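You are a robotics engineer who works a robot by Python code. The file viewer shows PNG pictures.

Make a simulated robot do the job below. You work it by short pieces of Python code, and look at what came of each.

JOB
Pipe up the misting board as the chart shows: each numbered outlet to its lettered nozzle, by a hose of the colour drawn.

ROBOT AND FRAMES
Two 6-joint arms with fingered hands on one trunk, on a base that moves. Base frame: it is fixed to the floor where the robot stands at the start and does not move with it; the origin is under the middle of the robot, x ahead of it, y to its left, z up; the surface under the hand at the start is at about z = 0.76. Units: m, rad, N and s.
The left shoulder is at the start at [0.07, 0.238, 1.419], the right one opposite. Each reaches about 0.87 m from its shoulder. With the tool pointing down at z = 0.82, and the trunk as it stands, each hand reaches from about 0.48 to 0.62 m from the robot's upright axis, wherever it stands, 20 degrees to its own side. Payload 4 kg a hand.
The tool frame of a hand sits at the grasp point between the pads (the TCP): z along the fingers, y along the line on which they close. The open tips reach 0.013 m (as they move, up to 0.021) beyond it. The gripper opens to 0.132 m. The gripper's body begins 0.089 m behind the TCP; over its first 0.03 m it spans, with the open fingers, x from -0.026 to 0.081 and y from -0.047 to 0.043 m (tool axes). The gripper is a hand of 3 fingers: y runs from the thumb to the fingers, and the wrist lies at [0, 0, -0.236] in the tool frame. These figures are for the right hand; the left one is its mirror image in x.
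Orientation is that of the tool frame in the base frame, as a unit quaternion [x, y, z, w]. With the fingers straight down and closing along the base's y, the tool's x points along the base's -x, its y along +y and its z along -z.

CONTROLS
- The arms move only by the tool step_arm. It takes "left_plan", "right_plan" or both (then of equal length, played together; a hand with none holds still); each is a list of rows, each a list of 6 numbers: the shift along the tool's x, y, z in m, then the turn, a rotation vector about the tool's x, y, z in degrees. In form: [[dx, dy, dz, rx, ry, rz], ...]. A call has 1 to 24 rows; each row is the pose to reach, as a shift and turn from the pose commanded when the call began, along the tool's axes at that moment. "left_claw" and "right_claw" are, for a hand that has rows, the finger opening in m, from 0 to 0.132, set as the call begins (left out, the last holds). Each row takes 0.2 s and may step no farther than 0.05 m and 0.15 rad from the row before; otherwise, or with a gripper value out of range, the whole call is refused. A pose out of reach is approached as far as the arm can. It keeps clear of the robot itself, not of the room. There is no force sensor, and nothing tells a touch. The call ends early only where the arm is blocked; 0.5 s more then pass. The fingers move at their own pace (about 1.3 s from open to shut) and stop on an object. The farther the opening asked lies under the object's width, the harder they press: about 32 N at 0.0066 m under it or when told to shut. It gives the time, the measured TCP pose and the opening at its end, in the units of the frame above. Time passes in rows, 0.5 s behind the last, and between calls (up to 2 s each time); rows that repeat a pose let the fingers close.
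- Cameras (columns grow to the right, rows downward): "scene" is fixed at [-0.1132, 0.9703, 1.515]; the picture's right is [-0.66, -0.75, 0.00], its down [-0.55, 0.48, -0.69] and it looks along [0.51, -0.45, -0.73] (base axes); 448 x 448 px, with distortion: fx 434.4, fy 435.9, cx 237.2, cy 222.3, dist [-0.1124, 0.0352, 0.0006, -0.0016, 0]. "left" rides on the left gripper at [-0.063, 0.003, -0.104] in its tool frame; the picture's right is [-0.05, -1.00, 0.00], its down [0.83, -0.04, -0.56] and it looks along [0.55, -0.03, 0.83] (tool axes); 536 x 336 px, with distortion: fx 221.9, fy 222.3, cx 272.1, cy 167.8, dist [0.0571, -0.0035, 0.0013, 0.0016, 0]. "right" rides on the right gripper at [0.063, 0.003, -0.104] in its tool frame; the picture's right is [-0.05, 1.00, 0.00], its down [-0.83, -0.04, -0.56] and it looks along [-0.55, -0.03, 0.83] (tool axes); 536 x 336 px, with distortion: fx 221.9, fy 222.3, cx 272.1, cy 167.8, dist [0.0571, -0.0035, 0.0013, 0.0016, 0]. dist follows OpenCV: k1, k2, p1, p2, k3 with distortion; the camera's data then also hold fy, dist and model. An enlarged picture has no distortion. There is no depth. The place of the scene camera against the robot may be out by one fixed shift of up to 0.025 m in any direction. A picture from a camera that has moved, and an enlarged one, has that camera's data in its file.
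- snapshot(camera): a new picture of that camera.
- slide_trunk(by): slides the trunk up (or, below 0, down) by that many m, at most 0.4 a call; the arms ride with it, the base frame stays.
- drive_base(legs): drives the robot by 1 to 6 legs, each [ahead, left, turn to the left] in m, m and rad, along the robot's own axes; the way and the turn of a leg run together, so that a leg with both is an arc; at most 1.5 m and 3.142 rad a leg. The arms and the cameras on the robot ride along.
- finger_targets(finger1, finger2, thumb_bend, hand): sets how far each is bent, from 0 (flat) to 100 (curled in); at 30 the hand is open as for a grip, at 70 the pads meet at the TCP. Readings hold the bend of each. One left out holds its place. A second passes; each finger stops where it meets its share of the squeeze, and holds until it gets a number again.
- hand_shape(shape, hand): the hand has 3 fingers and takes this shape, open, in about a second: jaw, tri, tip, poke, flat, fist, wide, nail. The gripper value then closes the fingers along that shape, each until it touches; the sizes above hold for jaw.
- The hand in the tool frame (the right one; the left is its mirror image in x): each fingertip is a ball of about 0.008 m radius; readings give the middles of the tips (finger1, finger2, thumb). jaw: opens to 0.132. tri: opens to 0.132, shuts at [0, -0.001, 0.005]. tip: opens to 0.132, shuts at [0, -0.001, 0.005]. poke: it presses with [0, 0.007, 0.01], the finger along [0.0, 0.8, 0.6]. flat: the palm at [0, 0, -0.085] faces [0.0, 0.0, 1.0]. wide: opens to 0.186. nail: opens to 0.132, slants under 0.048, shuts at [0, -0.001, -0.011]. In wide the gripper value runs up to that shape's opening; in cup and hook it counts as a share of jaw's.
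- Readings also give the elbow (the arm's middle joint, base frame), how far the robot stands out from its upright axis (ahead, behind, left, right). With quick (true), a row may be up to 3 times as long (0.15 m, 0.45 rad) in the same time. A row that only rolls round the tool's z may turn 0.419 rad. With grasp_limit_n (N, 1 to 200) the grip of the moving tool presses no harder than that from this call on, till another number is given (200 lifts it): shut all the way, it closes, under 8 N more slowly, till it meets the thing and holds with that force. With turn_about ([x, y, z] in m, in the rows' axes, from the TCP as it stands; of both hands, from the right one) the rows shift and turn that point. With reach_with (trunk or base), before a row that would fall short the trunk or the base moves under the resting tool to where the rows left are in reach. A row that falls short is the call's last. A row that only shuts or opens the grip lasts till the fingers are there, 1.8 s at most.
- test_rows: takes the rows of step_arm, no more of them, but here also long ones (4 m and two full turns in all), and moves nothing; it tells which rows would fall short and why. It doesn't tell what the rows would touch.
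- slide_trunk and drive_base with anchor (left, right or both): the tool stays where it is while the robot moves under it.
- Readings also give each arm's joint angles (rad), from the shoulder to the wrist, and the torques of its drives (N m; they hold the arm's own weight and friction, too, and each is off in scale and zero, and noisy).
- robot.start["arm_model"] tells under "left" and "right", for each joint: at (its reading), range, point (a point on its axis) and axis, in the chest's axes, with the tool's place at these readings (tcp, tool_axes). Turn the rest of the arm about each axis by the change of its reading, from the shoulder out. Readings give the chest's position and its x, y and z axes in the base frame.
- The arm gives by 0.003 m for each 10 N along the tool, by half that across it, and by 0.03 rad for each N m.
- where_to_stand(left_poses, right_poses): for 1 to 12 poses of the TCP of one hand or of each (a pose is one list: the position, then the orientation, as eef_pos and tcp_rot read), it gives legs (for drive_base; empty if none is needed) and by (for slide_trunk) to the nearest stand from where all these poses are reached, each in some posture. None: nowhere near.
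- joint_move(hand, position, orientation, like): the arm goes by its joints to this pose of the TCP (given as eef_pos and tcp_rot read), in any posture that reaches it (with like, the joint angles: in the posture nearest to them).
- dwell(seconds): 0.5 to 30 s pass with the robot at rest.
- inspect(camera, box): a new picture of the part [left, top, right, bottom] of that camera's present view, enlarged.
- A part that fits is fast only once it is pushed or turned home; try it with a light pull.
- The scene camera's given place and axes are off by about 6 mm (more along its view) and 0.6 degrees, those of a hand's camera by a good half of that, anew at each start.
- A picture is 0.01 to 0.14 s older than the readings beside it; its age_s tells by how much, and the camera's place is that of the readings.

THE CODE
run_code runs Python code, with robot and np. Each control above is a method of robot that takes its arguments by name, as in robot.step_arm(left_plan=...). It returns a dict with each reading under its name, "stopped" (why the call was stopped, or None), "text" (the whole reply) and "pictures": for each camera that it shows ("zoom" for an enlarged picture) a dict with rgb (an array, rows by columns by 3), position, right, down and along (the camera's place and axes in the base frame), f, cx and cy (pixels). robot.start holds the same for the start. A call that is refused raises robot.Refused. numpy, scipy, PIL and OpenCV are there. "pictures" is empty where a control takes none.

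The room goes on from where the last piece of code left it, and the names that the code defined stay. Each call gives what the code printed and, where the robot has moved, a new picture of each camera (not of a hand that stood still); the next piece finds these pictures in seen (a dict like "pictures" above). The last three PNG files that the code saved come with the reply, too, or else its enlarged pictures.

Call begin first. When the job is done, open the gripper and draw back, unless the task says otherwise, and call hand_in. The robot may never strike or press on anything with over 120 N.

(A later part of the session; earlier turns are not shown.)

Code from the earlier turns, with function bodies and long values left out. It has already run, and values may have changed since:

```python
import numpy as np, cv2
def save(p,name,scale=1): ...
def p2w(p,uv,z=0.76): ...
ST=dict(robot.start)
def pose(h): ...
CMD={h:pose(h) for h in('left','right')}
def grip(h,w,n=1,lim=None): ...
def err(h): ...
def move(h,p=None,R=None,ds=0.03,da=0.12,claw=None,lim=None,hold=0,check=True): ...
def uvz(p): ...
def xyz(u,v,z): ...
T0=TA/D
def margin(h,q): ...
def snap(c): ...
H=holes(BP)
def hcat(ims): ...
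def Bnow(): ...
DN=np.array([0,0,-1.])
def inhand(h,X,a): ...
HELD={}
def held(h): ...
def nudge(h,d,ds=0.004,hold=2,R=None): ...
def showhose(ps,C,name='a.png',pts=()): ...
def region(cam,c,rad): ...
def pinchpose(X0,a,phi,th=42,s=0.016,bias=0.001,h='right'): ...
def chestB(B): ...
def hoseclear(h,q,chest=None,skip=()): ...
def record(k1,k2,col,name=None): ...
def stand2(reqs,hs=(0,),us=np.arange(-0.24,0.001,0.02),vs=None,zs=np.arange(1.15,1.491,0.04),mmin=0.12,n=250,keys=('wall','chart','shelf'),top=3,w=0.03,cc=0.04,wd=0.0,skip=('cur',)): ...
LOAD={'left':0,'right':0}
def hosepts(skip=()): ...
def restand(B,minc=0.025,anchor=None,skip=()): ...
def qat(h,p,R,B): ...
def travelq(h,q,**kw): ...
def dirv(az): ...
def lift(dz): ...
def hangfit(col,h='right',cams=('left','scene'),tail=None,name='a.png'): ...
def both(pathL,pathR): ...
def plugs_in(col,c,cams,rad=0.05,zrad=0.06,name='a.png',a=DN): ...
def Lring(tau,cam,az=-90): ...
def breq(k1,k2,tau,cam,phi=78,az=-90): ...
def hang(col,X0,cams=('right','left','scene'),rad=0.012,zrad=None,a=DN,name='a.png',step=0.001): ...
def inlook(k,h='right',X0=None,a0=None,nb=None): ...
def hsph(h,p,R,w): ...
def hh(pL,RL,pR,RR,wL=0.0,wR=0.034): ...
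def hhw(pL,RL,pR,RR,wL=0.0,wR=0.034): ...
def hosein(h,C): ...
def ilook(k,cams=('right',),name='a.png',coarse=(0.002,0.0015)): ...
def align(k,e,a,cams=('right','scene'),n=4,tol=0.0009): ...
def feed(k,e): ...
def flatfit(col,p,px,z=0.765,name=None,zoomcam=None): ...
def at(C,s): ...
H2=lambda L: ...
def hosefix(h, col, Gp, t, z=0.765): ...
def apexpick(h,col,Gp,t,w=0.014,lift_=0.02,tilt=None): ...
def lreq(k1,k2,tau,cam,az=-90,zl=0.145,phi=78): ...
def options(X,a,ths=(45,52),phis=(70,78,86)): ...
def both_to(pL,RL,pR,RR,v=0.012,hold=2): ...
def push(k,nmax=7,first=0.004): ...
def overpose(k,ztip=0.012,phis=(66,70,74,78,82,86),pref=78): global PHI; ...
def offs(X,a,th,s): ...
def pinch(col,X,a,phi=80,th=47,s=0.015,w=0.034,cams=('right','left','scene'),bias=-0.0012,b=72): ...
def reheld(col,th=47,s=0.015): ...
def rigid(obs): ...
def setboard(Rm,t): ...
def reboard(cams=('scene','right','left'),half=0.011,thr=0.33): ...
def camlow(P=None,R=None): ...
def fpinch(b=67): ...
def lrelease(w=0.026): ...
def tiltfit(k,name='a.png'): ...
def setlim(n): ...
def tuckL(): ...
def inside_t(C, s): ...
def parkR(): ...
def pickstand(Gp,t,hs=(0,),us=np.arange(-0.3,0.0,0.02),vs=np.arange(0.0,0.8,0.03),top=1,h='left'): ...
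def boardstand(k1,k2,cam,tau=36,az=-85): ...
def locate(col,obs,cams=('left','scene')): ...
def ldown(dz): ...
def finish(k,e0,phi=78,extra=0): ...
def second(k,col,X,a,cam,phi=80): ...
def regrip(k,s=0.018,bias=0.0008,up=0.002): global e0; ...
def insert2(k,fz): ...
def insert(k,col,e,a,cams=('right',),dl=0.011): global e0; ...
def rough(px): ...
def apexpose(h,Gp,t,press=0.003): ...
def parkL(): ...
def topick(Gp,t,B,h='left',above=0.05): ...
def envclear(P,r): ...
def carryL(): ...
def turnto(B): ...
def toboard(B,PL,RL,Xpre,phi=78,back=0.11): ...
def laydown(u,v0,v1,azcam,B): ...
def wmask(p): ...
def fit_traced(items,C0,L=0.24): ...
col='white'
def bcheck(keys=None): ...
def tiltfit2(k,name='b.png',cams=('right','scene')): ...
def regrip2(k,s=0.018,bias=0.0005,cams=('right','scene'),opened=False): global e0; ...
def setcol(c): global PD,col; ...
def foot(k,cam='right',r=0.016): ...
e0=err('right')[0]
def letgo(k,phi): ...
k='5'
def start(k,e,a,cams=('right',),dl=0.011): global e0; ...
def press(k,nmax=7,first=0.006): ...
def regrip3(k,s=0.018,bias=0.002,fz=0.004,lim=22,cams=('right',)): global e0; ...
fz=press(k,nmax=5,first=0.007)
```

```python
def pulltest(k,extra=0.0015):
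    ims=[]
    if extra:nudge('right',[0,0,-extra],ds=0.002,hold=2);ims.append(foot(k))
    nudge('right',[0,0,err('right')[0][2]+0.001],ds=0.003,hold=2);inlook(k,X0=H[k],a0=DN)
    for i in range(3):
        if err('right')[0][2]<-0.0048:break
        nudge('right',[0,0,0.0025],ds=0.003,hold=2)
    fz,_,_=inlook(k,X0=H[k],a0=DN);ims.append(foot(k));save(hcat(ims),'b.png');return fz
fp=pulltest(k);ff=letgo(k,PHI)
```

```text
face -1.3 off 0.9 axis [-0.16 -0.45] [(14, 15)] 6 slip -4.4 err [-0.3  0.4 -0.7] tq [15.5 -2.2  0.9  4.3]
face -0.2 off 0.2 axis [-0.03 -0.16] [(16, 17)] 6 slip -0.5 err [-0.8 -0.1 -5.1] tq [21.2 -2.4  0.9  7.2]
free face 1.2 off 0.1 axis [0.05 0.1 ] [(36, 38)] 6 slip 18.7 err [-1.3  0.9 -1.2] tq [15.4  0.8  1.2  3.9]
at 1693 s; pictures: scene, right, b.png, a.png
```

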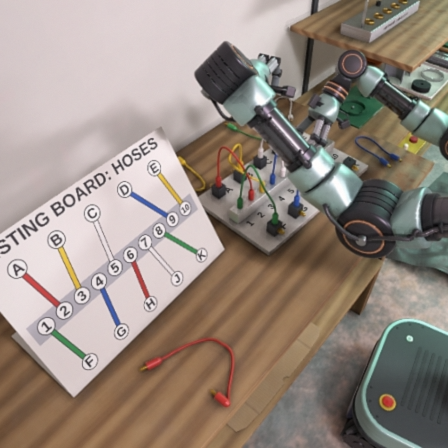

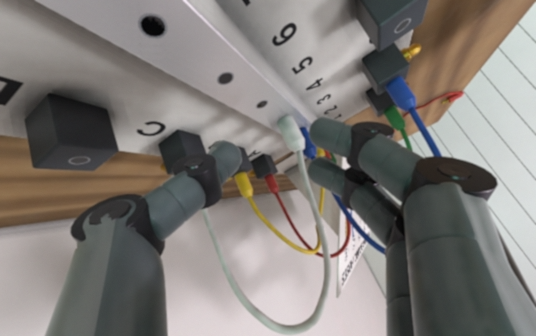

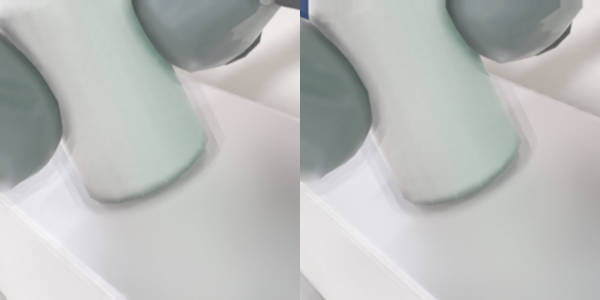

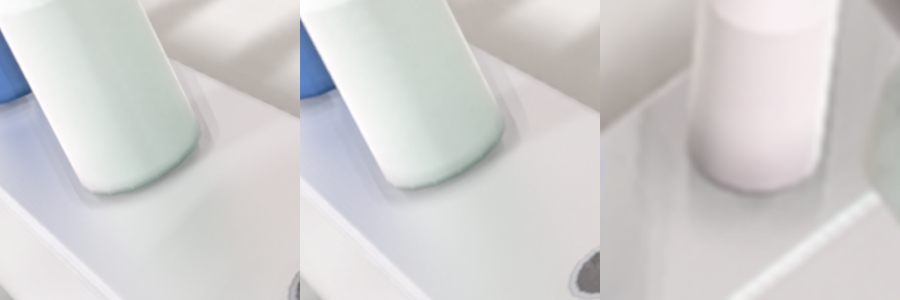

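```python
nudge('right',-0.04*dirv(PHI)+[0,0,0.04],ds=0.02,hold=1)
USED=[('1','F'),('2','A'),('3','B'),('4','G'),('5','C')]
record('5','C','white',name='a.png');bcheck()
setcol('red');PS=snap('scene')
C=flatfit('red',PS,H2([(323,719),(370,690),(425,679),(462,700),(466,745),(458,797)]),name='b.png',zoomcam='scene')
print(np.round([uvz(c)[:2] for c in C[::3]],3))
for s_ in(0.11,0.135):
    Gp,t=inside_t(C,s_);pickstand(Gp,t,hs=(0,10),us=np.arange(-0.3,-0.19,0.02),vs=np.arange(0.18,0.7,0.03))
```

```text
arch top [0.5291 0.2456 0.932 ] 86.5
{'10': [-0.2, 0.0], 'K': [-0.2, 0.0]}
length 0.234 ends [0.382 0.787] [0.24  0.762]
[[0.382 0.787]
 [0.375 0.758]
 [0.364 0.731]
 [0.347 0.707]
 [0.323 0.692]
 [0.295 0.694]
 [0.273 0.714]
 [0.257 0.738]
 [0.24  0.762]]
[0.329 0.694 0.765] 21 [(array([-0.22,  0.33,  0.  ,  1.33]), 0.38, {'wall': 0.398, 'chart': 0.078, 'shelf': 0.8, 'hose': 0.227, 'arm': 0.196}, array([ 0.5,  0.2,  0.9,  0.2, -1.4,  1.8]))]
[0.305 0.691 0.765] -8 [(array([-0.2 ,  0.24,  0.  ,  1.33]), 0.41, {'wall': 0.419, 'chart': 0.096, 'shelf': 0.788, 'hose': 0.237, 'arm': 0.196}, array([ 0.4,  0.4,  1. ,  0.4, -1.4,  1.2]))]
at 1694 s; pictures: scene, right, a.png, s.png, b.png
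```

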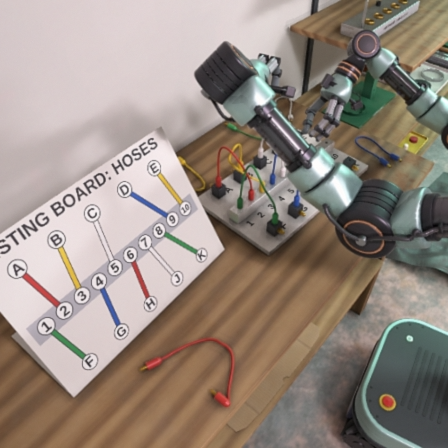

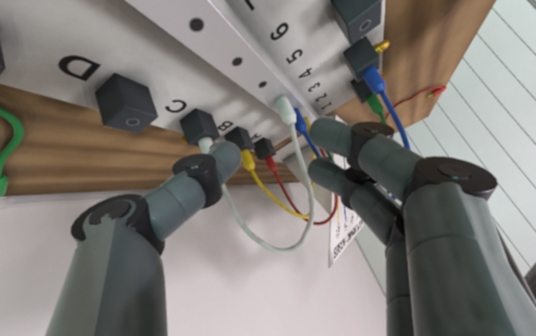

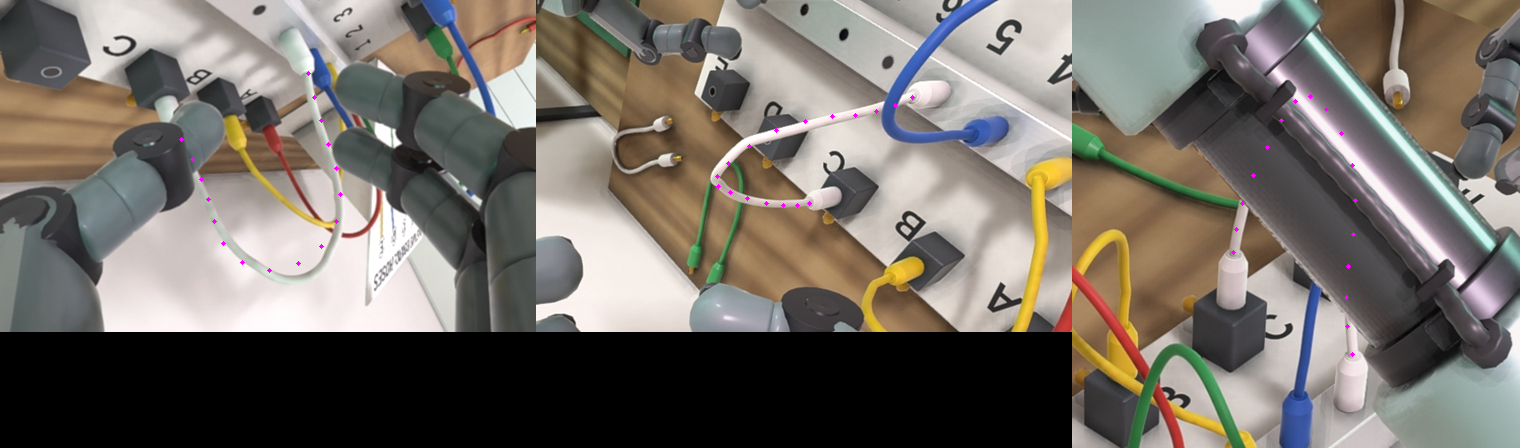

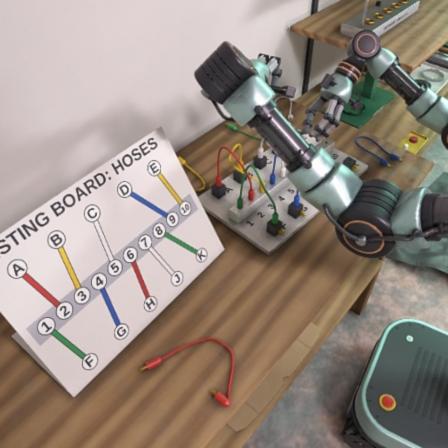

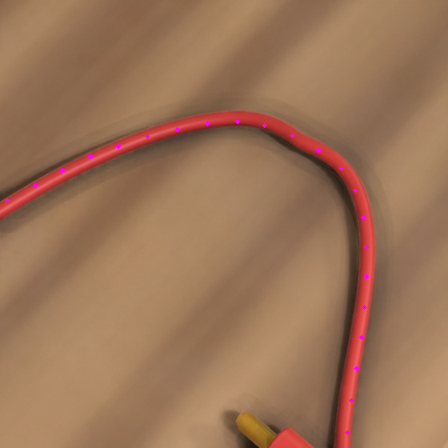

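```python
Gp,t=inside_t(C,0.128);B=pickstand(Gp,t,hs=(0,10),us=np.arange(-0.3,-0.19,0.02),vs=np.arange(0.18,0.7,0.03))
topick(Gp,t,B)
q=region('left',Gp,0.05);showhose([q],C,'a.png',pts=[Gp])
```

```text
[0.312 0.691 0.765] 3 [(array([-0.2 ,  0.24,  0.  ,  1.33]), 0.41, {'wall': 0.411, 'chart': 0.089, 'shelf': 0.785, 'hose': 0.233, 'arm': 0.196}, array([ 0.4,  0.4,  0.9,  0.4, -1.4,  1.4]))]
trunk [-0.1398, 0.1721, 1.4564] None
base [-0.198   0.2407  0.0079] None
trunk [-0.2272, 0.2098, 1.3306] None
at 1719 s; pictures: scene, right, left, a.png
```

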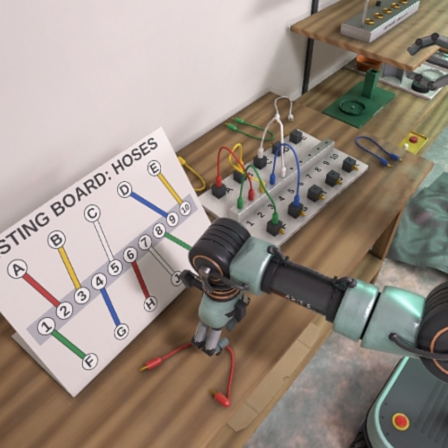

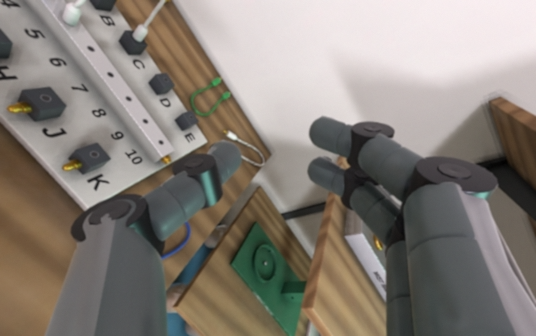

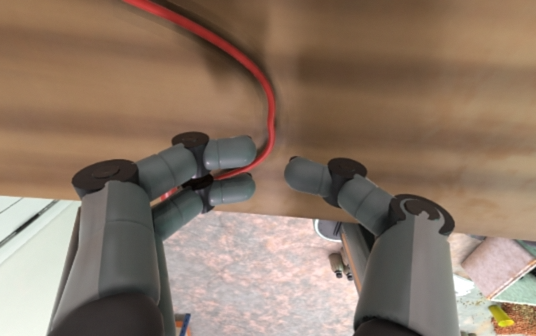

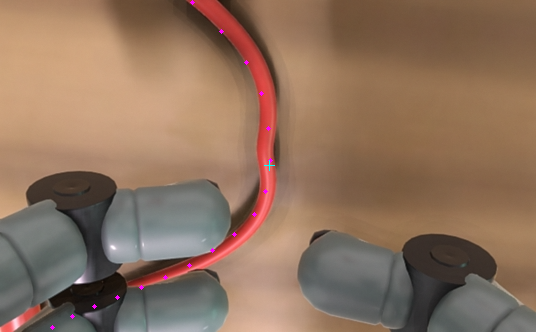

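```python
apexpick('left','red',Gp,t,w=0.016,lift_=0.03)
```

```text
fix [ 0.1 -0.7  0. ] err [-0.2 -0.9 -0.6] [0.7676 0.7667 0.7688]
[  6.6  -9.7   5.8  -9.8 -11.1 -10.3]
at 1726 s; pictures: scene, left, a.png
```

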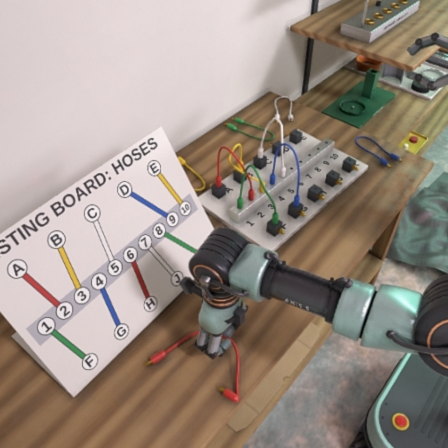

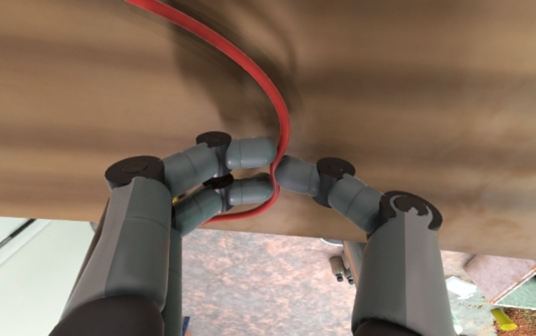

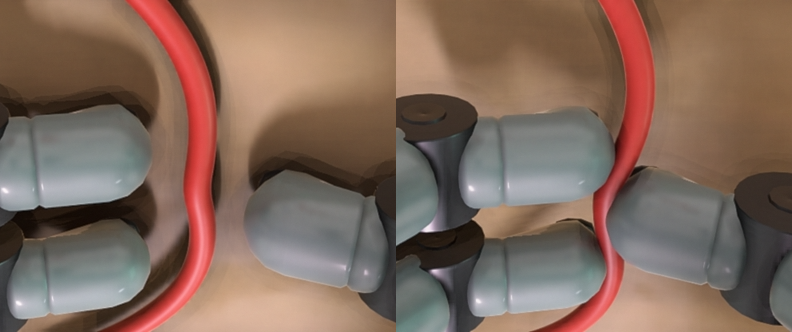

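```python
print(lift(0.145));nudge('left',xyz(0,-0.02,0.05),ds=0.02,hold=3);LOAD['left']=0.17
z=region('scene',pose('left')[0]-[0,0,0.05],0.13);z2=snap('left');save(hcat([z['rgb'],z2['rgb']]),'a.png')
for cam_ in(1,-1):
  for tau_ in(26,32):
    try: print(cam_,tau_,boardstand('6','H',cam_,tau_))
    except Exception as ex: print(cam_,ex)
```

```text
0.1438
[(array([-0.22,  0.21,  5.  ,  1.15]), 0.16, {'wall': 0.273, 'chart': 0.204, 'shelf': 0.171, 'hose': -0.005, 'arm': 0.125})]
1 26 [-0.22    0.2146  5.      1.15  ]
[(array([-0.22,  0.23,  5.  ,  1.15]), 0.19, {'wall': 0.273, 'chart': 0.187, 'shelf': 0.171, 'hose': -0.005, 'arm': 0.123})]
1 32 [-0.22    0.2346  5.      1.15  ]
[(array([-0.22,  0.21,  5.  ,  1.15]), 0.16, {'wall': 0.273, 'chart': 0.204, 'shelf': 0.171, 'hose': 0.0, 'arm': 0.125})]
-1 26 [-0.22    0.2146  5.      1.15  ]
[(array([-0.22,  0.23,  5.  ,  1.15]), 0.19, {'wall': 0.273, 'chart': 0.187, 'shelf': 0.171, 'hose': -0.001, 'arm': 0.123})]
-1 32 [-0.22    0.2346  5.      1.15  ]
at 1730 s; pictures: scene, right, left, a.png
```

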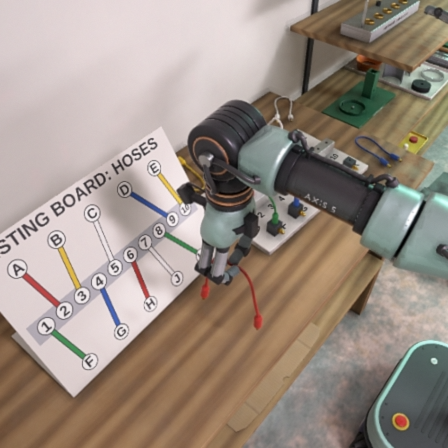

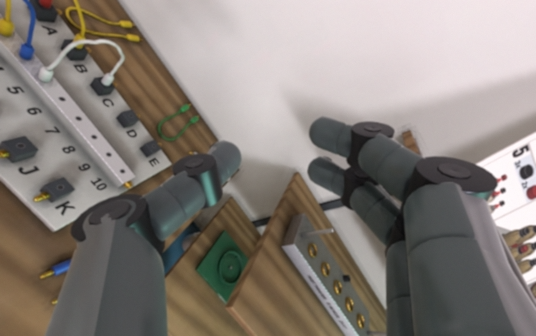

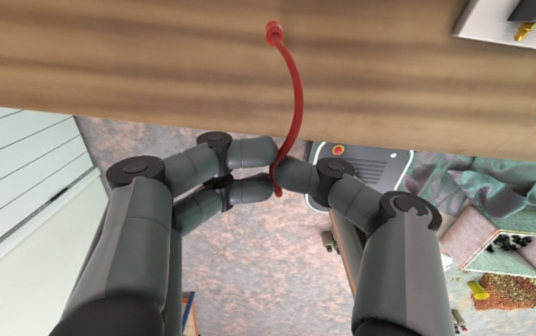

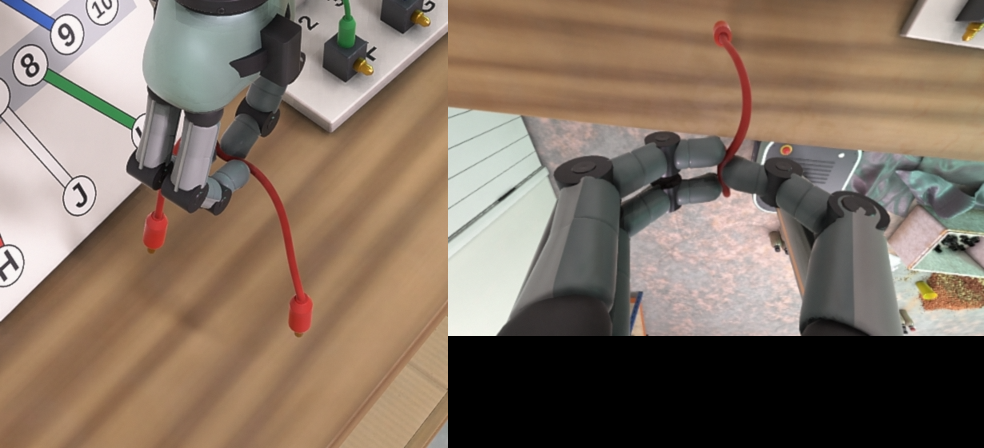

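```python
X,a=locate('red',[('left',(274,32)),('scene',(205,291))]);print(np.round(uvz(X-pose('left')[0]),3))
Bb=np.array([-0.22,0.225,5,1.15]);Q=hosepts(())
m=uvz((H['6']+H['H'])/2)
for cam_ in(1,-1):
  for tau_ in(22,30):
    for dv,z_ in((-0.0,0.94),(-0.015,0.94),(-0.03,0.945)):
        RL=Lring(tau_,cam_,-85);q=qat('left',xyz(m[0],m[1]+dv,z_),RL,Bb);print(cam_,tau_,dv,round(hoseclear('left',q,chestB(Bb)),3),round(margin('left',q),2))
for kk in('6','H'):
    for phi in(70,78,86):
        q=qat('right',*pinchpose(H[kk],DN,T0+phi,45),Bb);print(kk,phi,round(hoseclear('right',q,chestB(Bb)),3),round(margin('right',q),2))
```

```text
plug [0.3657 0.6786 0.8615] [-0.021  0.124 -0.992] 0.8 ([(16, 28), (16, 27)], [[-0.9, 0.2]])
[ 0.054  0.007 -0.117]
1 22 -0.0 0.01 0.08
1 22 -0.015 0.017 0.06
1 22 -0.03 0.031 0.04
1 30 -0.0 0.002 0.13
1 30 -0.015 0.009 0.1
1 30 -0.03 0.024 0.08
-1 22 -0.0 0.012 0.08
-1 22 -0.015 0.019 0.06
-1 22 -0.03 0.033 0.04
-1 30 -0.0 0.004 0.13
-1 30 -0.015 0.012 0.1
-1 30 -0.03 0.026 0.08
6 70 0.008 0.34
6 78 0.01 0.36
6 86 0.013 0.22
H 70 0.041 0.14
H 78 0.043 0.26
H 86 0.045 0.28
at 1730 s; pictures: 3573_zoom.png, 3575_zoom.png
```

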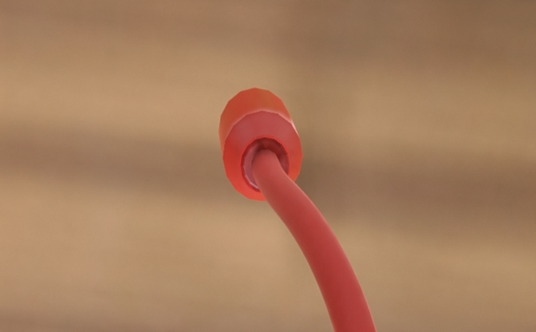

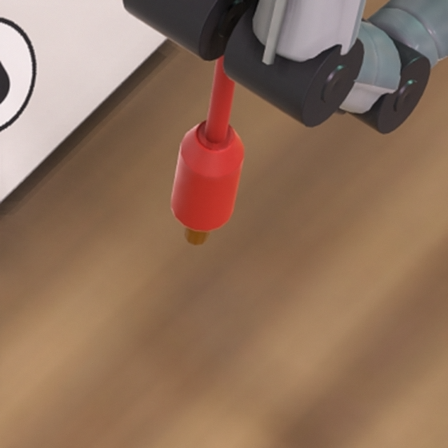

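```python
P=pose('left')[0];p=snap('scene');X1_,a1_=hang('red',X,cams=('left','scene'),rad=0.006,name='a.png');print(np.round(uvz(X1_-P),3))
for zz_ in(-0.11,-0.12,-0.13,-0.14):
    Xq=p2w(p,(258,324.5),P[2]+zz_);print(zz_,np.round(uvz(Xq-P),3))
z=region('right',P-[0,0,0.05],0.1)
save(region('scene',p2w(p,(258,324.5),P[2]-0.125),0.03),'b.png')
```

```text
plug [0.3657 0.6764 0.8628] [-0.026  0.021 -0.999] 1.1 ([(20, 30), (13, 24)], [[-0.2, 0.5]])
[ 0.054  0.005 -0.116]
-0.11 [-0.055 -0.005 -0.11 ]
-0.12 [-0.052 -0.01  -0.12 ]
-0.13 [-0.048 -0.015 -0.13 ]
-0.14 [-0.045 -0.019 -0.14 ]
at 1730 s; pictures: a.png, b.png
```

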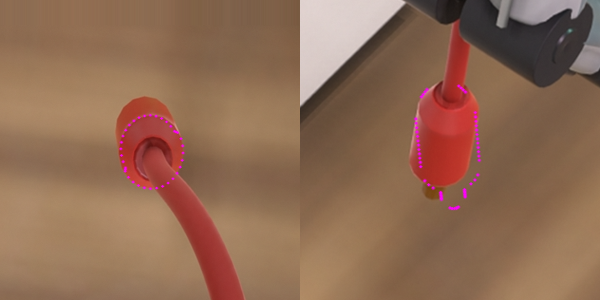

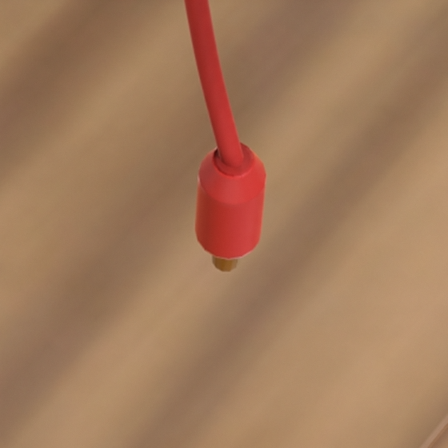

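```python
cam=1
def boardstand2(k1,k2,cam,tau=32,az=-85,dv=-0.015,hs=(0,5,10,15),top=3,phi=78):
    m=(H[k1]+H[k2])/2;RL=Lring(tau,cam,az);vm=uvz(H[k1])[1]
    rq=[('right',*pinchpose(H[k1],DN,T0+phi,46),False),('right',*pinchpose(H[k2],DN,T0+phi,46),False),('right',*pinchpose(H[k1]+xyz(0,-0.06,0.05),DN,T0+phi,46),False),('left',m+xyz(-0.005,dv,0.122),RL,False),('left',m+xyz(0,dv-0.01,0.185),RL,False)]
    o=stand2(rq,hs=hs,us=np.arange(-0.26,-0.01,0.02),vs=np.arange(max(0,vm-0.2),vm+0.12,0.01),top=top,mmin=0.08,cc=0.03)
    for x in o:print(np.round(x[0],2),x[1],x[2])
    return o[0][0]
Bb=boardstand2('6','H',cam,34)
def toboard2(B,PL,RL,Xpre,phi=78,back=0.11):
    # stage: stand a little left of and behind the goal, at its heading, before the right arm unfolds
    B=np.array(B,float)
    if Bnow()[3]<1.47:restand(np.r_[Bnow()[:3],1.48],minc=-0.02)
    if abs(Bnow()[2]-B[2])>20:carryL();turnto(B)
    travelq('left',qat('left',PL,RL,B),ds=0.04,da=0.13);restand(np.r_[B[:3],1.48],minc=0.01)
    B[:3]=Bnow()[:3];pR,RR=pinchpose(Xpre,DN,T0+phi,45);travelq('right',qat('right',pR-back*dirv(phi),RR,B),ds=0.045,da=0.14)
    restand(B,minc=0.0);move('left',PL,RL,hold=4)
    print(uvz(pose('left')[0]),uvz(pose('right')[0]))
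    z=region('scene',PL-[0,0,0.08],0.13);save(z,'a.png')
m=uvz((H['6']+H['H'])/2);PL=xyz(m[0]-0.005,m[1]-0.03,0.99);RL=Lring(34,cam,-85)
toboard2(Bb,PL,RL,xyz(0.487,0.22,0.865))
```

```text
[-0.22  0.23  5.    1.15] 0.19 {'wall': 0.274, 'chart': 0.194, 'shelf': 0.108, 'hose': 0.004, 'arm': 0.119}
[-0.22  0.22  5.    1.15] 0.19 {'wall': 0.274, 'chart': 0.194, 'shelf': 0.108, 'hose': 0.004, 'arm': 0.118}
[-0.22  0.22  5.    1.19] 0.18 {'wall': 0.274, 'chart': 0.194, 'shelf': 0.108, 'hose': 0.004, 'arm': 0.118}
base [-0.2224  0.2374  4.9926] None
trunk [-0.2482, 0.2004, 1.1494] None
[0.4359 0.2159 0.9882] [0.4688 0.1075 0.8879]
at 1750 s; pictures: scene, right, left, a.png
```

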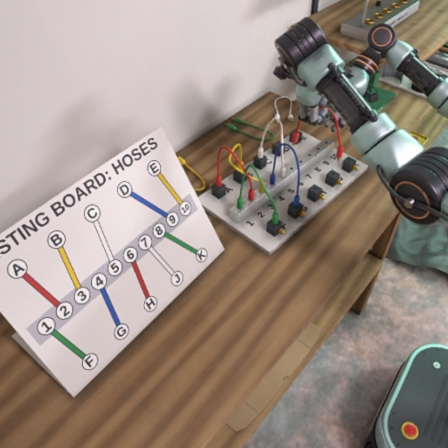

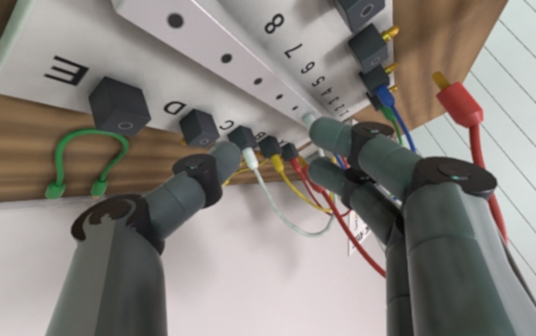

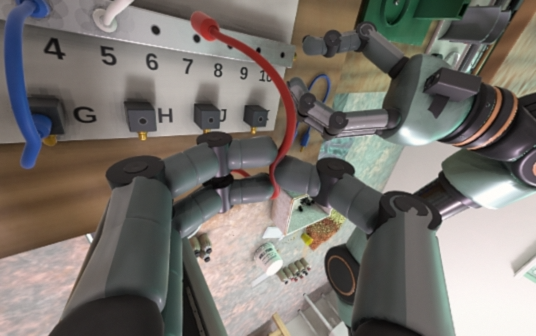

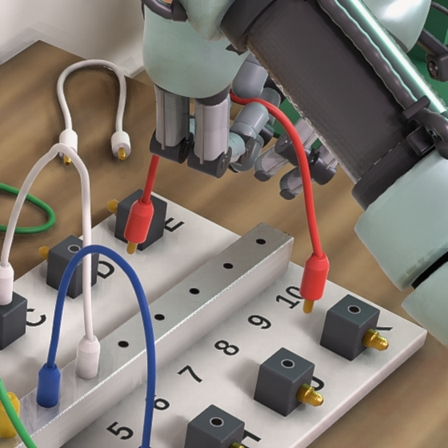

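```python
X,a=locate('red',[('left',(204,25)),('scene',(297,136))]);options(X,a)
X2_,a2_=locate('red',[('right',(460,104)),('scene',(340,151))],cams=('right','scene'));options(X2_,a2_)
X,a=hang('red',X,cams=('left','scene'),rad=0.004,a=a,name='a.png')
```

```text
plug [0.4959 0.2173 0.877 ] [ 0.152 -0.014 -0.988] 1.15 ([(33, 33), (39, 57)], [[0.7, 0.2]])
rel L [ 0.06   0.001 -0.111]
45 {70: (0.002, 0.49), 78: (0.005, 0.45), 86: (0.008, 0.36)}
52 {70: (0.01, 0.57), 78: (0.013, 0.49), 86: (0.014, 0.33)}
plug [0.3789 0.2015 0.8806] [-0.    -0.001 -1.   ] 1.57 ([(56, 57), (57, 57)], [[-0.3, -0.1]])
rel L [-0.057 -0.014 -0.108]
45 {70: (0.058, 0.2), 78: (0.059, 0.16), 86: (0.06, 0.11)}
52 {70: (0.06, 0.32), 78: (0.061, 0.26), 86: (0.062, 0.2)}
plug [0.4959 0.2173 0.8771] [ 0.152 -0.014 -0.988] 1.61 ([(33, 33), (38, 57)], [[0.7, 0.3]])
at 1750 s; pictures: a.png
```

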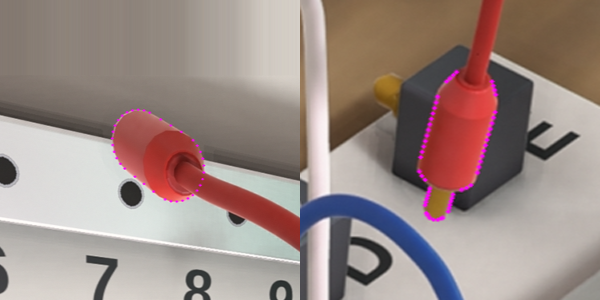

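```python
k='6'
X,a=pinch(col,X,a,phi=82,th=50,b=67,bias=0.0005)
X,a=reheld(col,th=50)
pR,RR=overpose(k);PLn=CMD['left'][0]+(H[k]+[0,0,0.012]-X)*[0.9,0.5,0.85]
print(np.round(uvz(PLn),3),hh(PLn,CMD['left'][1],pR,RR,wR=0.02),hoseclear('left',qat('left',PLn-[0,0,0.02],CMD['left'][1],Bnow())),camlow(pR-[0,0,0.032],RR))
```

```text
plug [0.4957 0.2164 0.8747] [ 0.145 -0.013 -0.989] 1.45 ([(53, 57), (25, 33), (43, 57)], [[-0.6, -0.8], [0.2, -1.3]])
plug [0.497  0.2165 0.8756] [ 0.142 -0.029 -0.989] 1.82 ([(49, 57)], [])
fwd/along/side [-0.   0.   1.2] by first fit [-0.5  0.7 -0.2]
plug [0.499  0.2143 0.875 ] [ 0.133 -0.02  -0.991] 1.76 ([(43, 48)], [])
held [-2.1 -0.8  0.9] angle 51 [  9.2  25.4 -16. ]
plug [0.4991 0.2144 0.8749] [ 0.132 -0.022 -0.991] 1.76 ([(44, 48)], [])
held [-1.9 -0.7  1. ] angle 51 [  9.2  25.4 -16. ]
phi 78 margin 0.33
[0.421 0.228 0.942] 0.005499130282342805 0.011271247038441085 0.8218796320753681
at 1756 s; pictures: scene, right, b.png
```

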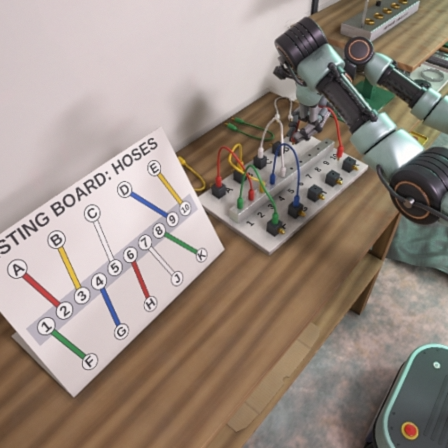

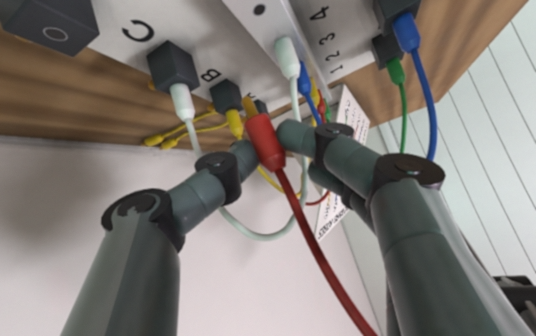

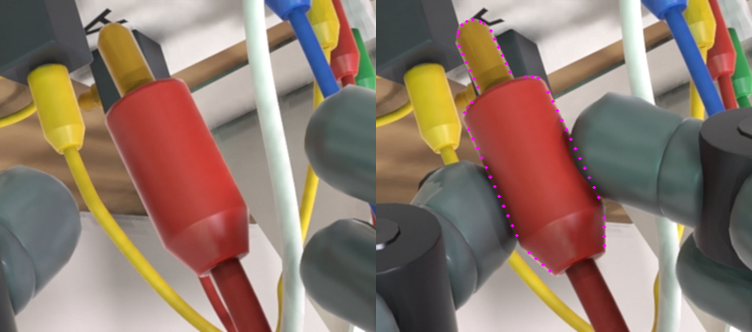

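```python
both_to(PLn+[0,0,0.003],CMD['left'][1],pR,RR)
X,a=reheld(col,th=50);e,a=ilook(k,('right',))
```

```text
pair 0.007 plug [0.4846 0.2346 0.834 ] [ 0.042  0.003 -0.999] 1.7 ([(43, 43)], [])
held [-0.3 -0.4 -0.1] angle 50 [  8.1  25.4 -16.1]
tip-hole mm [ 0.63  0.2  13.2 ] axis [ 0.041  0.004 -0.999] [(44, 44)] [[0.75, 0.5, 1.0]]
at 1759 s; pictures: scene, right, left, a.png
```

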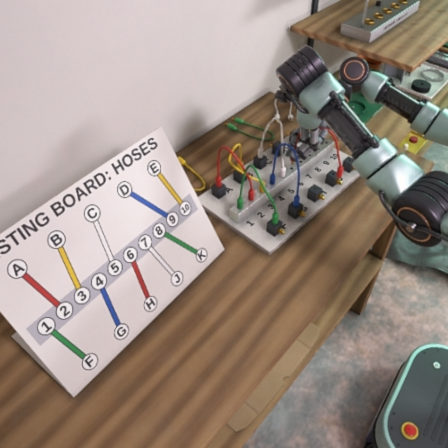

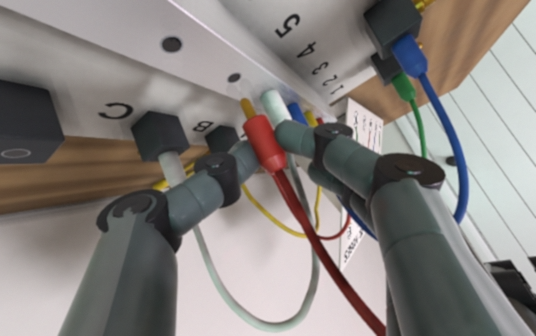

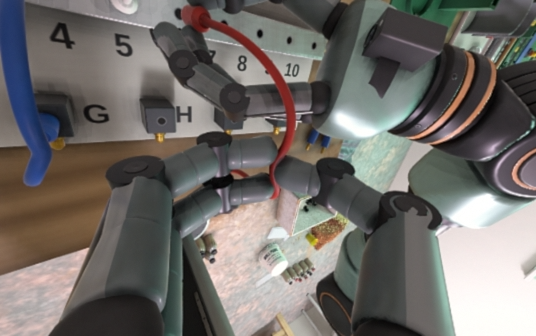

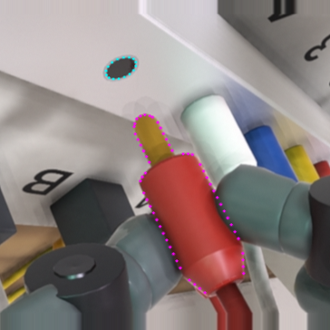

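```python
ok=start(k,e,a,dl=0.012);print(ok,np.round(uvz(CMD['left'][0]),3))
for th_ in(46,48,50):
    pp,R=pinchpose(H[k]+[0,0,0.006],DN,T0+PHI,th_,0.018,0.002);print(th_,round(hh(*CMD['left'],pp,R,wR=0.032),4),round(camlow(pp,R),3))
```

```text
tip-hole mm [-0.52 -0.35  3.8 ] axis [ 0.001  0.014 -1.   ] [(44, 44)] [[0.78, 1.0, 1.0]]
face 10.8 off 0.1 axis [0.04 0.06] [(22, 22)] 7 slip -1.9 err [0.8 0.6 1.4] tq [17.6  1.4  1.3  3.7]
face 6.1 off 0.0 axis [0.03 0.05] [(23, 23)] 7 slip -2.4 err [0.5 0.9 3. ] tq [15.6  2.2  1.2  2.4]
True [0.421 0.228 0.926]
46 0.006 0.846
48 0.0075 0.842
50 0.0091 0.838
at 1765 s; pictures: scene, right, left, b.png, a.png
```

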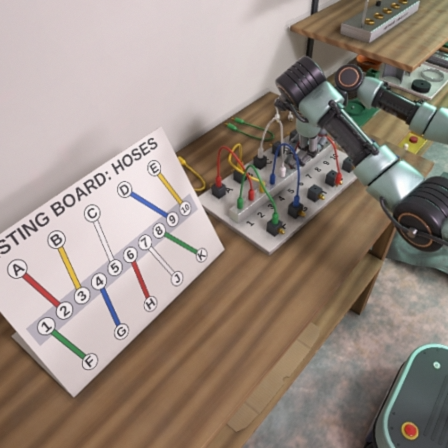

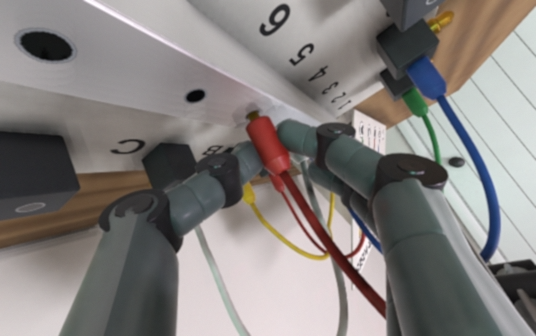

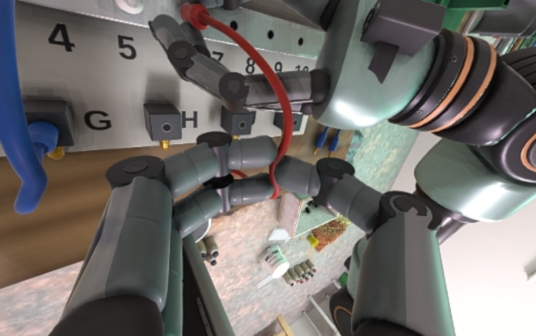

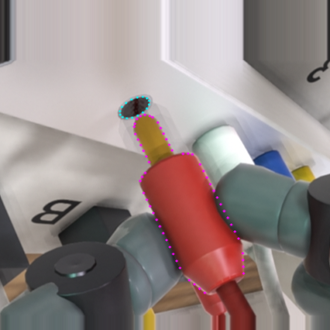

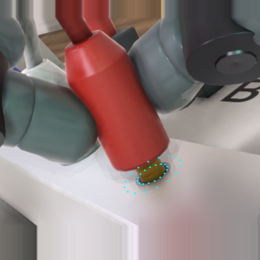

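```python
X,a=regrip3(k,fz=0.006)
if np.linalg.norm(a[:2])<0.25 and np.linalg.norm((X-H[k])[:2])<0.003:
    fz=press(k,nmax=7,first=0.007);print(fz,camlow())
```

```text
face [-0.6 -0.   5.4] [ 0.03  0.03 -1.  ] [(38, 38)] 0.5
offs [ 1.6 -0.8 -3.1]
face [0.4 0.5 5.4] [ 0.02  0.01 -1.  ] [(38, 38)] 0.8
offs [1.9 0.3 0.8]
tips [13.1 -1.9 -8.9] e0 [2.5 0.5 1.5]
7: face 6.3 off 0.3 axis [0.11 0.07] [(24, 24)] 7 slip -2.6 err [2.3 0.3 5.7] tq [14.1  1.3  0.9  1.4]
10: face 6.3 off 0.3 axis [0.11 0.06] [(24, 25)] 7 slip -5.6 err [1.2 1.2 5.9] tq [10.9  1.9  1.  -0.2]
13: face 6.1 off 0.3 axis [0.09 0.04] [(25, 25)] 7 slip -3.9 err [1.9 0.4 9.5] tq [10.7  1.2  0.9 -0.9]
16: face 5.7 off 0.3 axis [0.08 0.05] [(23, 23)] 7 slip -5.3 err [ 0.7 -0.9 11.4] tq [ 9.4  1.2  1.4 -1.3]
0.005662365645267231 0.8407467669817023
at 1781 s; pictures: scene, right, b.png, a.png
```

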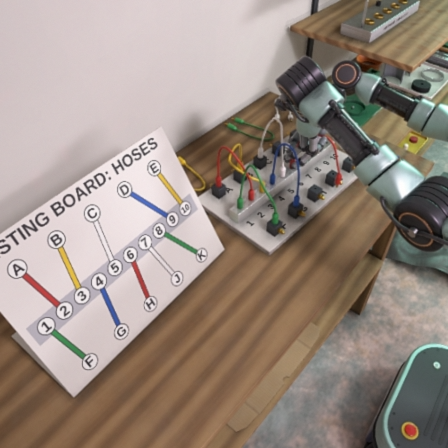

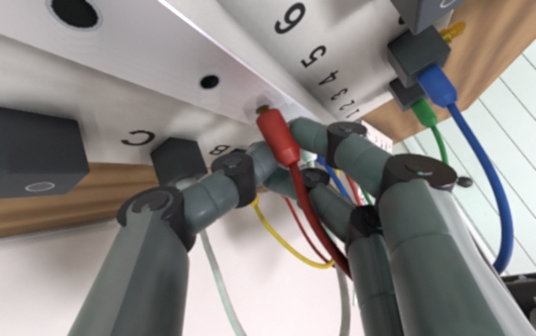

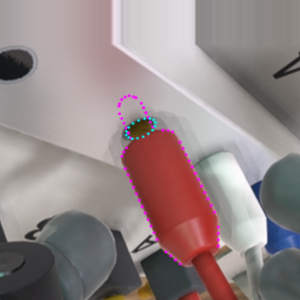

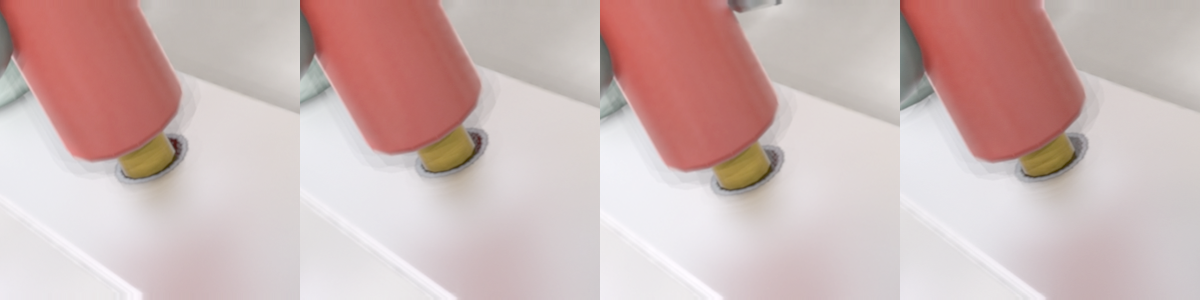

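```python
nudge('right',xyz(0.003,0.001,0.001),ds=0.002,hold=3);fz,a,im=inlook(k);ims=[foot(k)]
if fz>0.001:
    nudge('right',xyz(0.002,0.0,-0.001),ds=0.002,hold=3);fz,a,im=inlook(k);ims.append(foot(k))
save(hcat(ims),'a.png')
```

```text
face 5.5 off 0.4 axis [0.05 0.04] [(22, 23)] 7 slip -8.2 err [1.2 0.2 7.9] tq [11.4  0.6  0.8 -0.2]
face 3.5 off 0.0 axis [0.   0.03] [(28, 30)] 7 slip -13.3 err [-0.6  6.8  2.6] tq [17.2  6.1  1.1  3.8]
at 1784 s; pictures: scene, right, a.png
```

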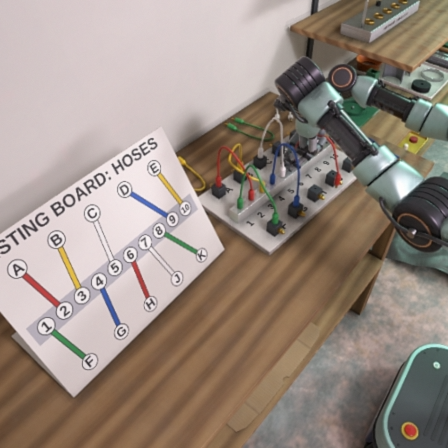

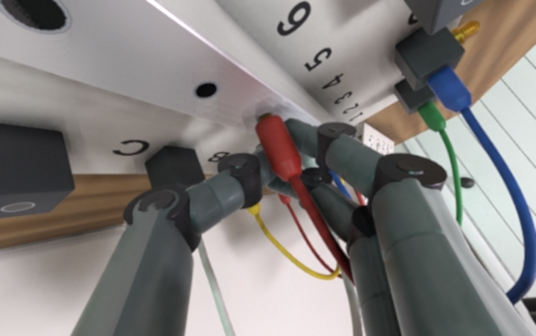

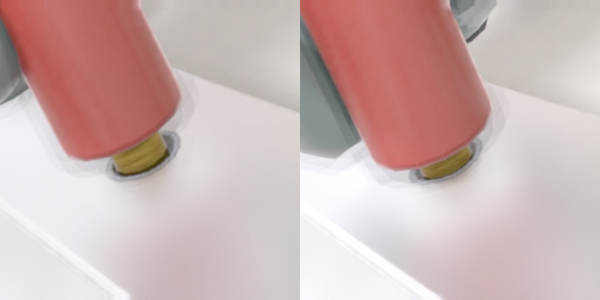

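```python
def relieve(k,n=2):
    global e0
    for i in range(n):
        fz,a,im=inlook(k);ee=err('right')[0];sd=np.cross(DN,dirv(PHI));d=sd*(0.7*(ee@sd)+0.018*(a@sd))
        if np.linalg.norm(d)<0.0012:break
        nudge('right',d,ds=0.002,hold=3)
    e0=err('right')[0];return fz,a
X,a=regrip3(k,fz=0.0035,lim=28);fz,a=relieve(k);save(foot(k),'a.png')
```

```text
face [-0.4 -0.7  4.5] [ 0.    0.02 -1.  ] [(38, 38)] 0.7
offs [ 0.3 -0.6 -0.3]
face [-1.4 -0.8  3.5] [ 0.01  0.04 -1.  ] [(38, 38)] 1.5
offs [ 0.8  0.2 -2.1]
face [-0.4 -0.4  3.2] [ 0.01  0.03 -1.  ] [(38, 38)] 0.5
offs [2.8 0.8 1.1]
tips [12.9  0.2 -9.9] e0 [-0.2  0.3 -0.2]
face 5.0 off 0.3 axis [0.06 0.08] [(24, 24)] 7 slip -1.1 err [-0.2  0.3 -0.2] tq [21.3  0.6  1.1  6.1]
at 1792 s; pictures: scene, right, b.png, a.png
```

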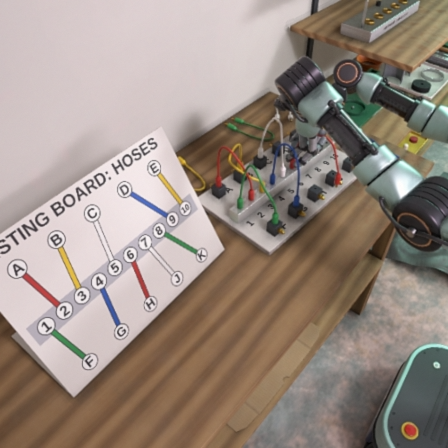

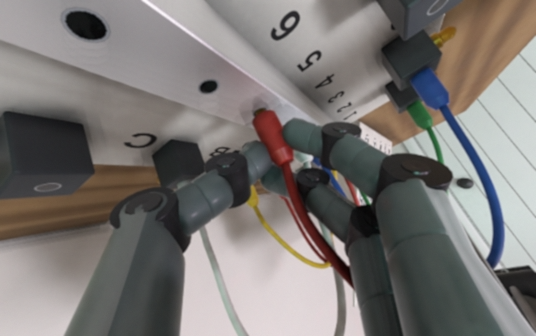

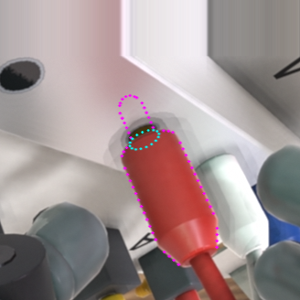

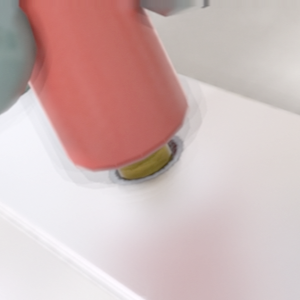

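```python
fz=press(k,nmax=6,first=0.008);print(fz,camlow())
```

```text
8: face 5.2 off 0.5 axis [0.08 0.08] [(24, 24)] 7 slip -2.6 err [1.4 0.4 6.9] tq [14.7  1.1  1.2  1.3]
11: face 4.9 off 0.2 axis [0.08 0.08] [(24, 24)] 7 slip -2.5 err [ 1.1 -0.2  9.5] tq [12.6  1.   1.  -0.1]
14: face 4.5 off 0.4 axis [0.08 0.09] [(22, 22)] 7 slip -4.4 err [ 1.2 -1.1 10.1] tq [10.5  0.9  1.  -0.8]
17: face -0.8 off 0.3 axis [ 0.03 -0.02] [(21, 21)] 7 slip -4.2 err [ 0.7 -1.1  8.9] tq [12.5  1.1  1.4  1. ]
-0.0008472405055967025 0.8351274726747804
at 1796 s; pictures: scene, right, a.png
```

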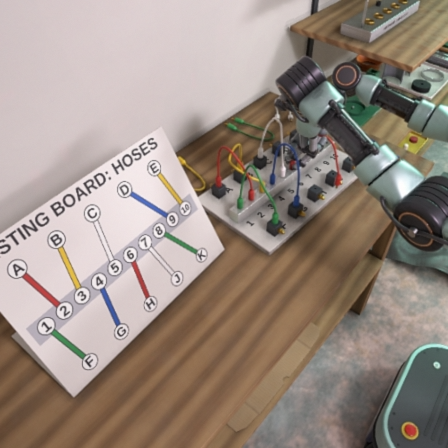

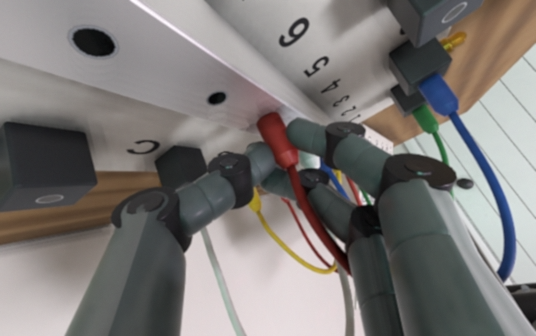

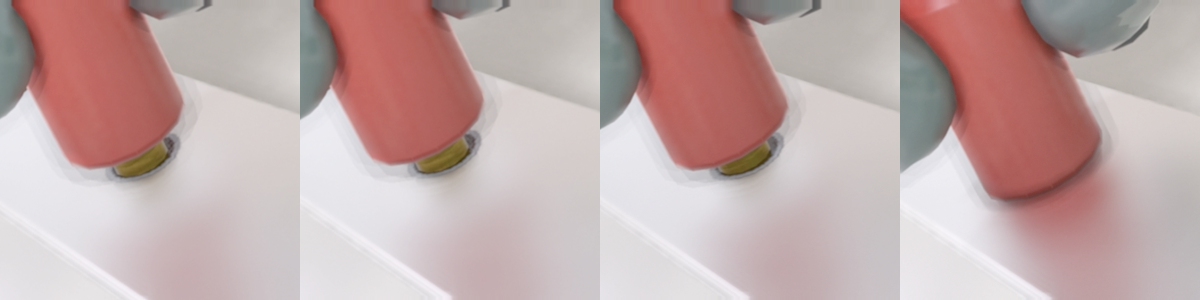

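```python
fp=pulltest(k)
P,R=CMD['right'];f=dirv(PHI)
print([round(hh(*CMD['left'],P+d,R,wR=0.034),3) for d in(np.zeros(3),-0.025*f+[0,0,0.008],-0.06*f+[0,0,0.02])])
ff=letgo(k,PHI)
```

```text
face -0.0 off 0.3 axis [0.05 0.02] [(21, 21)] 7 slip -2.8 err [ 1.7 -1.8  0.2] tq [19.4 -1.2  1.4  5. ]
face 2.4 off 0.4 axis [0.05 0.02] [(20, 22)] 7 slip -3.0 err [ 0.7 -0.9 -4.4] tq [26.2 -1.2  1.3  7.8]
[0.007, 0.01, 0.028]
free face 3.1 off 0.1 axis [0.05 0.07] [(38, 38)] 7 slip 22.9 err [ 0.7 -0.   1.5] tq [19.4  1.9  0.9  3.9]
at 1807 s; pictures: scene, right, b.png, a.png
```

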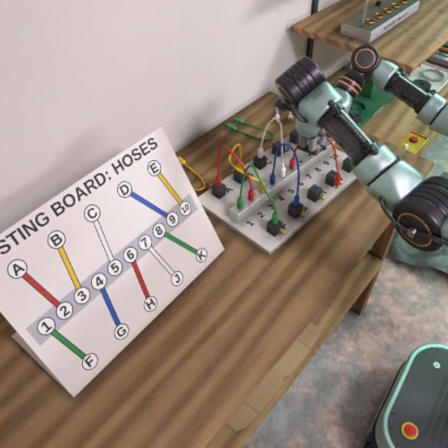

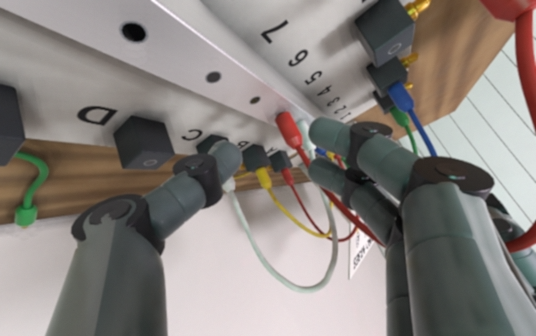

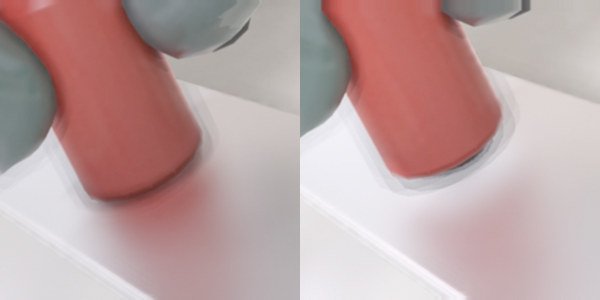

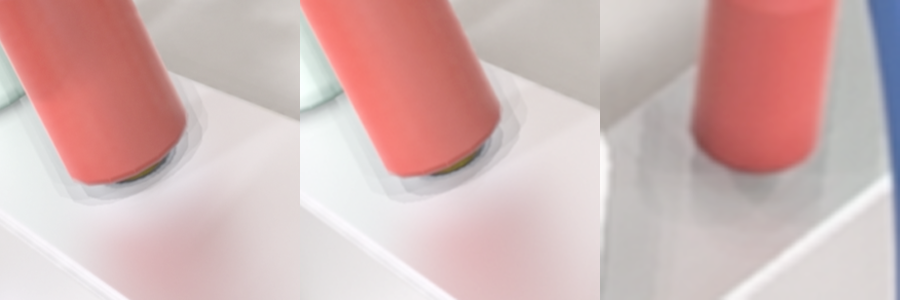

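```python
USED.pop()
def reapproach(k,fz=0.003):
    pp,R=pinchpose(H[k]+[0,0,fz],DN,T0+PHI,46,0.018,0.002);f=dirv(PHI)
    move('right',pp-0.025*f+[0,0,0.004],R,ds=0.012,claw=0.032,check=False);move('right',pp,R,ds=0.006,hold=1,check=False)
reapproach(k)
X,a=regrip3(k,fz=0.003,lim=28);fz,a=relieve(k)
fz=press(k,nmax=6,first=0.008);print(fz,camlow())
```

```text
face [-0.9  0.8  1.2] [ 0.01  0.   -1.  ] [(38, 38)] 1.2
offs [ 3.4  3.2 -0.7]
face [-0.2 -0.8  1.7] [ 0.01 -0.   -1.  ] [(38, 38)] 0.9
offs [-2.   0.1 -1.6]
face [-0.9 -0.1  2.4] [ 0.01  0.   -1.  ] [(38, 38)] 0.9
offs [ 1.8 -0.2  0.1]
tips [11.7  0.4 -9.1] e0 [0.9 0.2 0.9]
face 3.0 off 0.3 axis [0.07 0.07] [(23, 23)] 7 slip 0.3 err [0.9 0.2 0.9] tq [19.1  0.2  1.   5. ]
face 2.9 off 0.3 axis [0.06 0.06] [(21, 22)] 7 slip -0.8 err [0.1 0.1 0. ] tq [21.2  0.   0.8  5.3]
8: face 3.1 off 0.5 axis [0.06 0.05] [(18, 19)] 7 slip -2.5 err [-0.4  0.7  6.6] tq [14.   0.9  1.2  0.8]
11: face 0.8 off 0.5 axis [0.05 0.02] [(22, 23)] 7 slip -2.5 err [1.2 1.  8.1] tq [13.   1.5  1.1  0.8]
0.0008376267514759173 0.837108944614779
at 1820 s; pictures: scene, right, b.png, a.png
```

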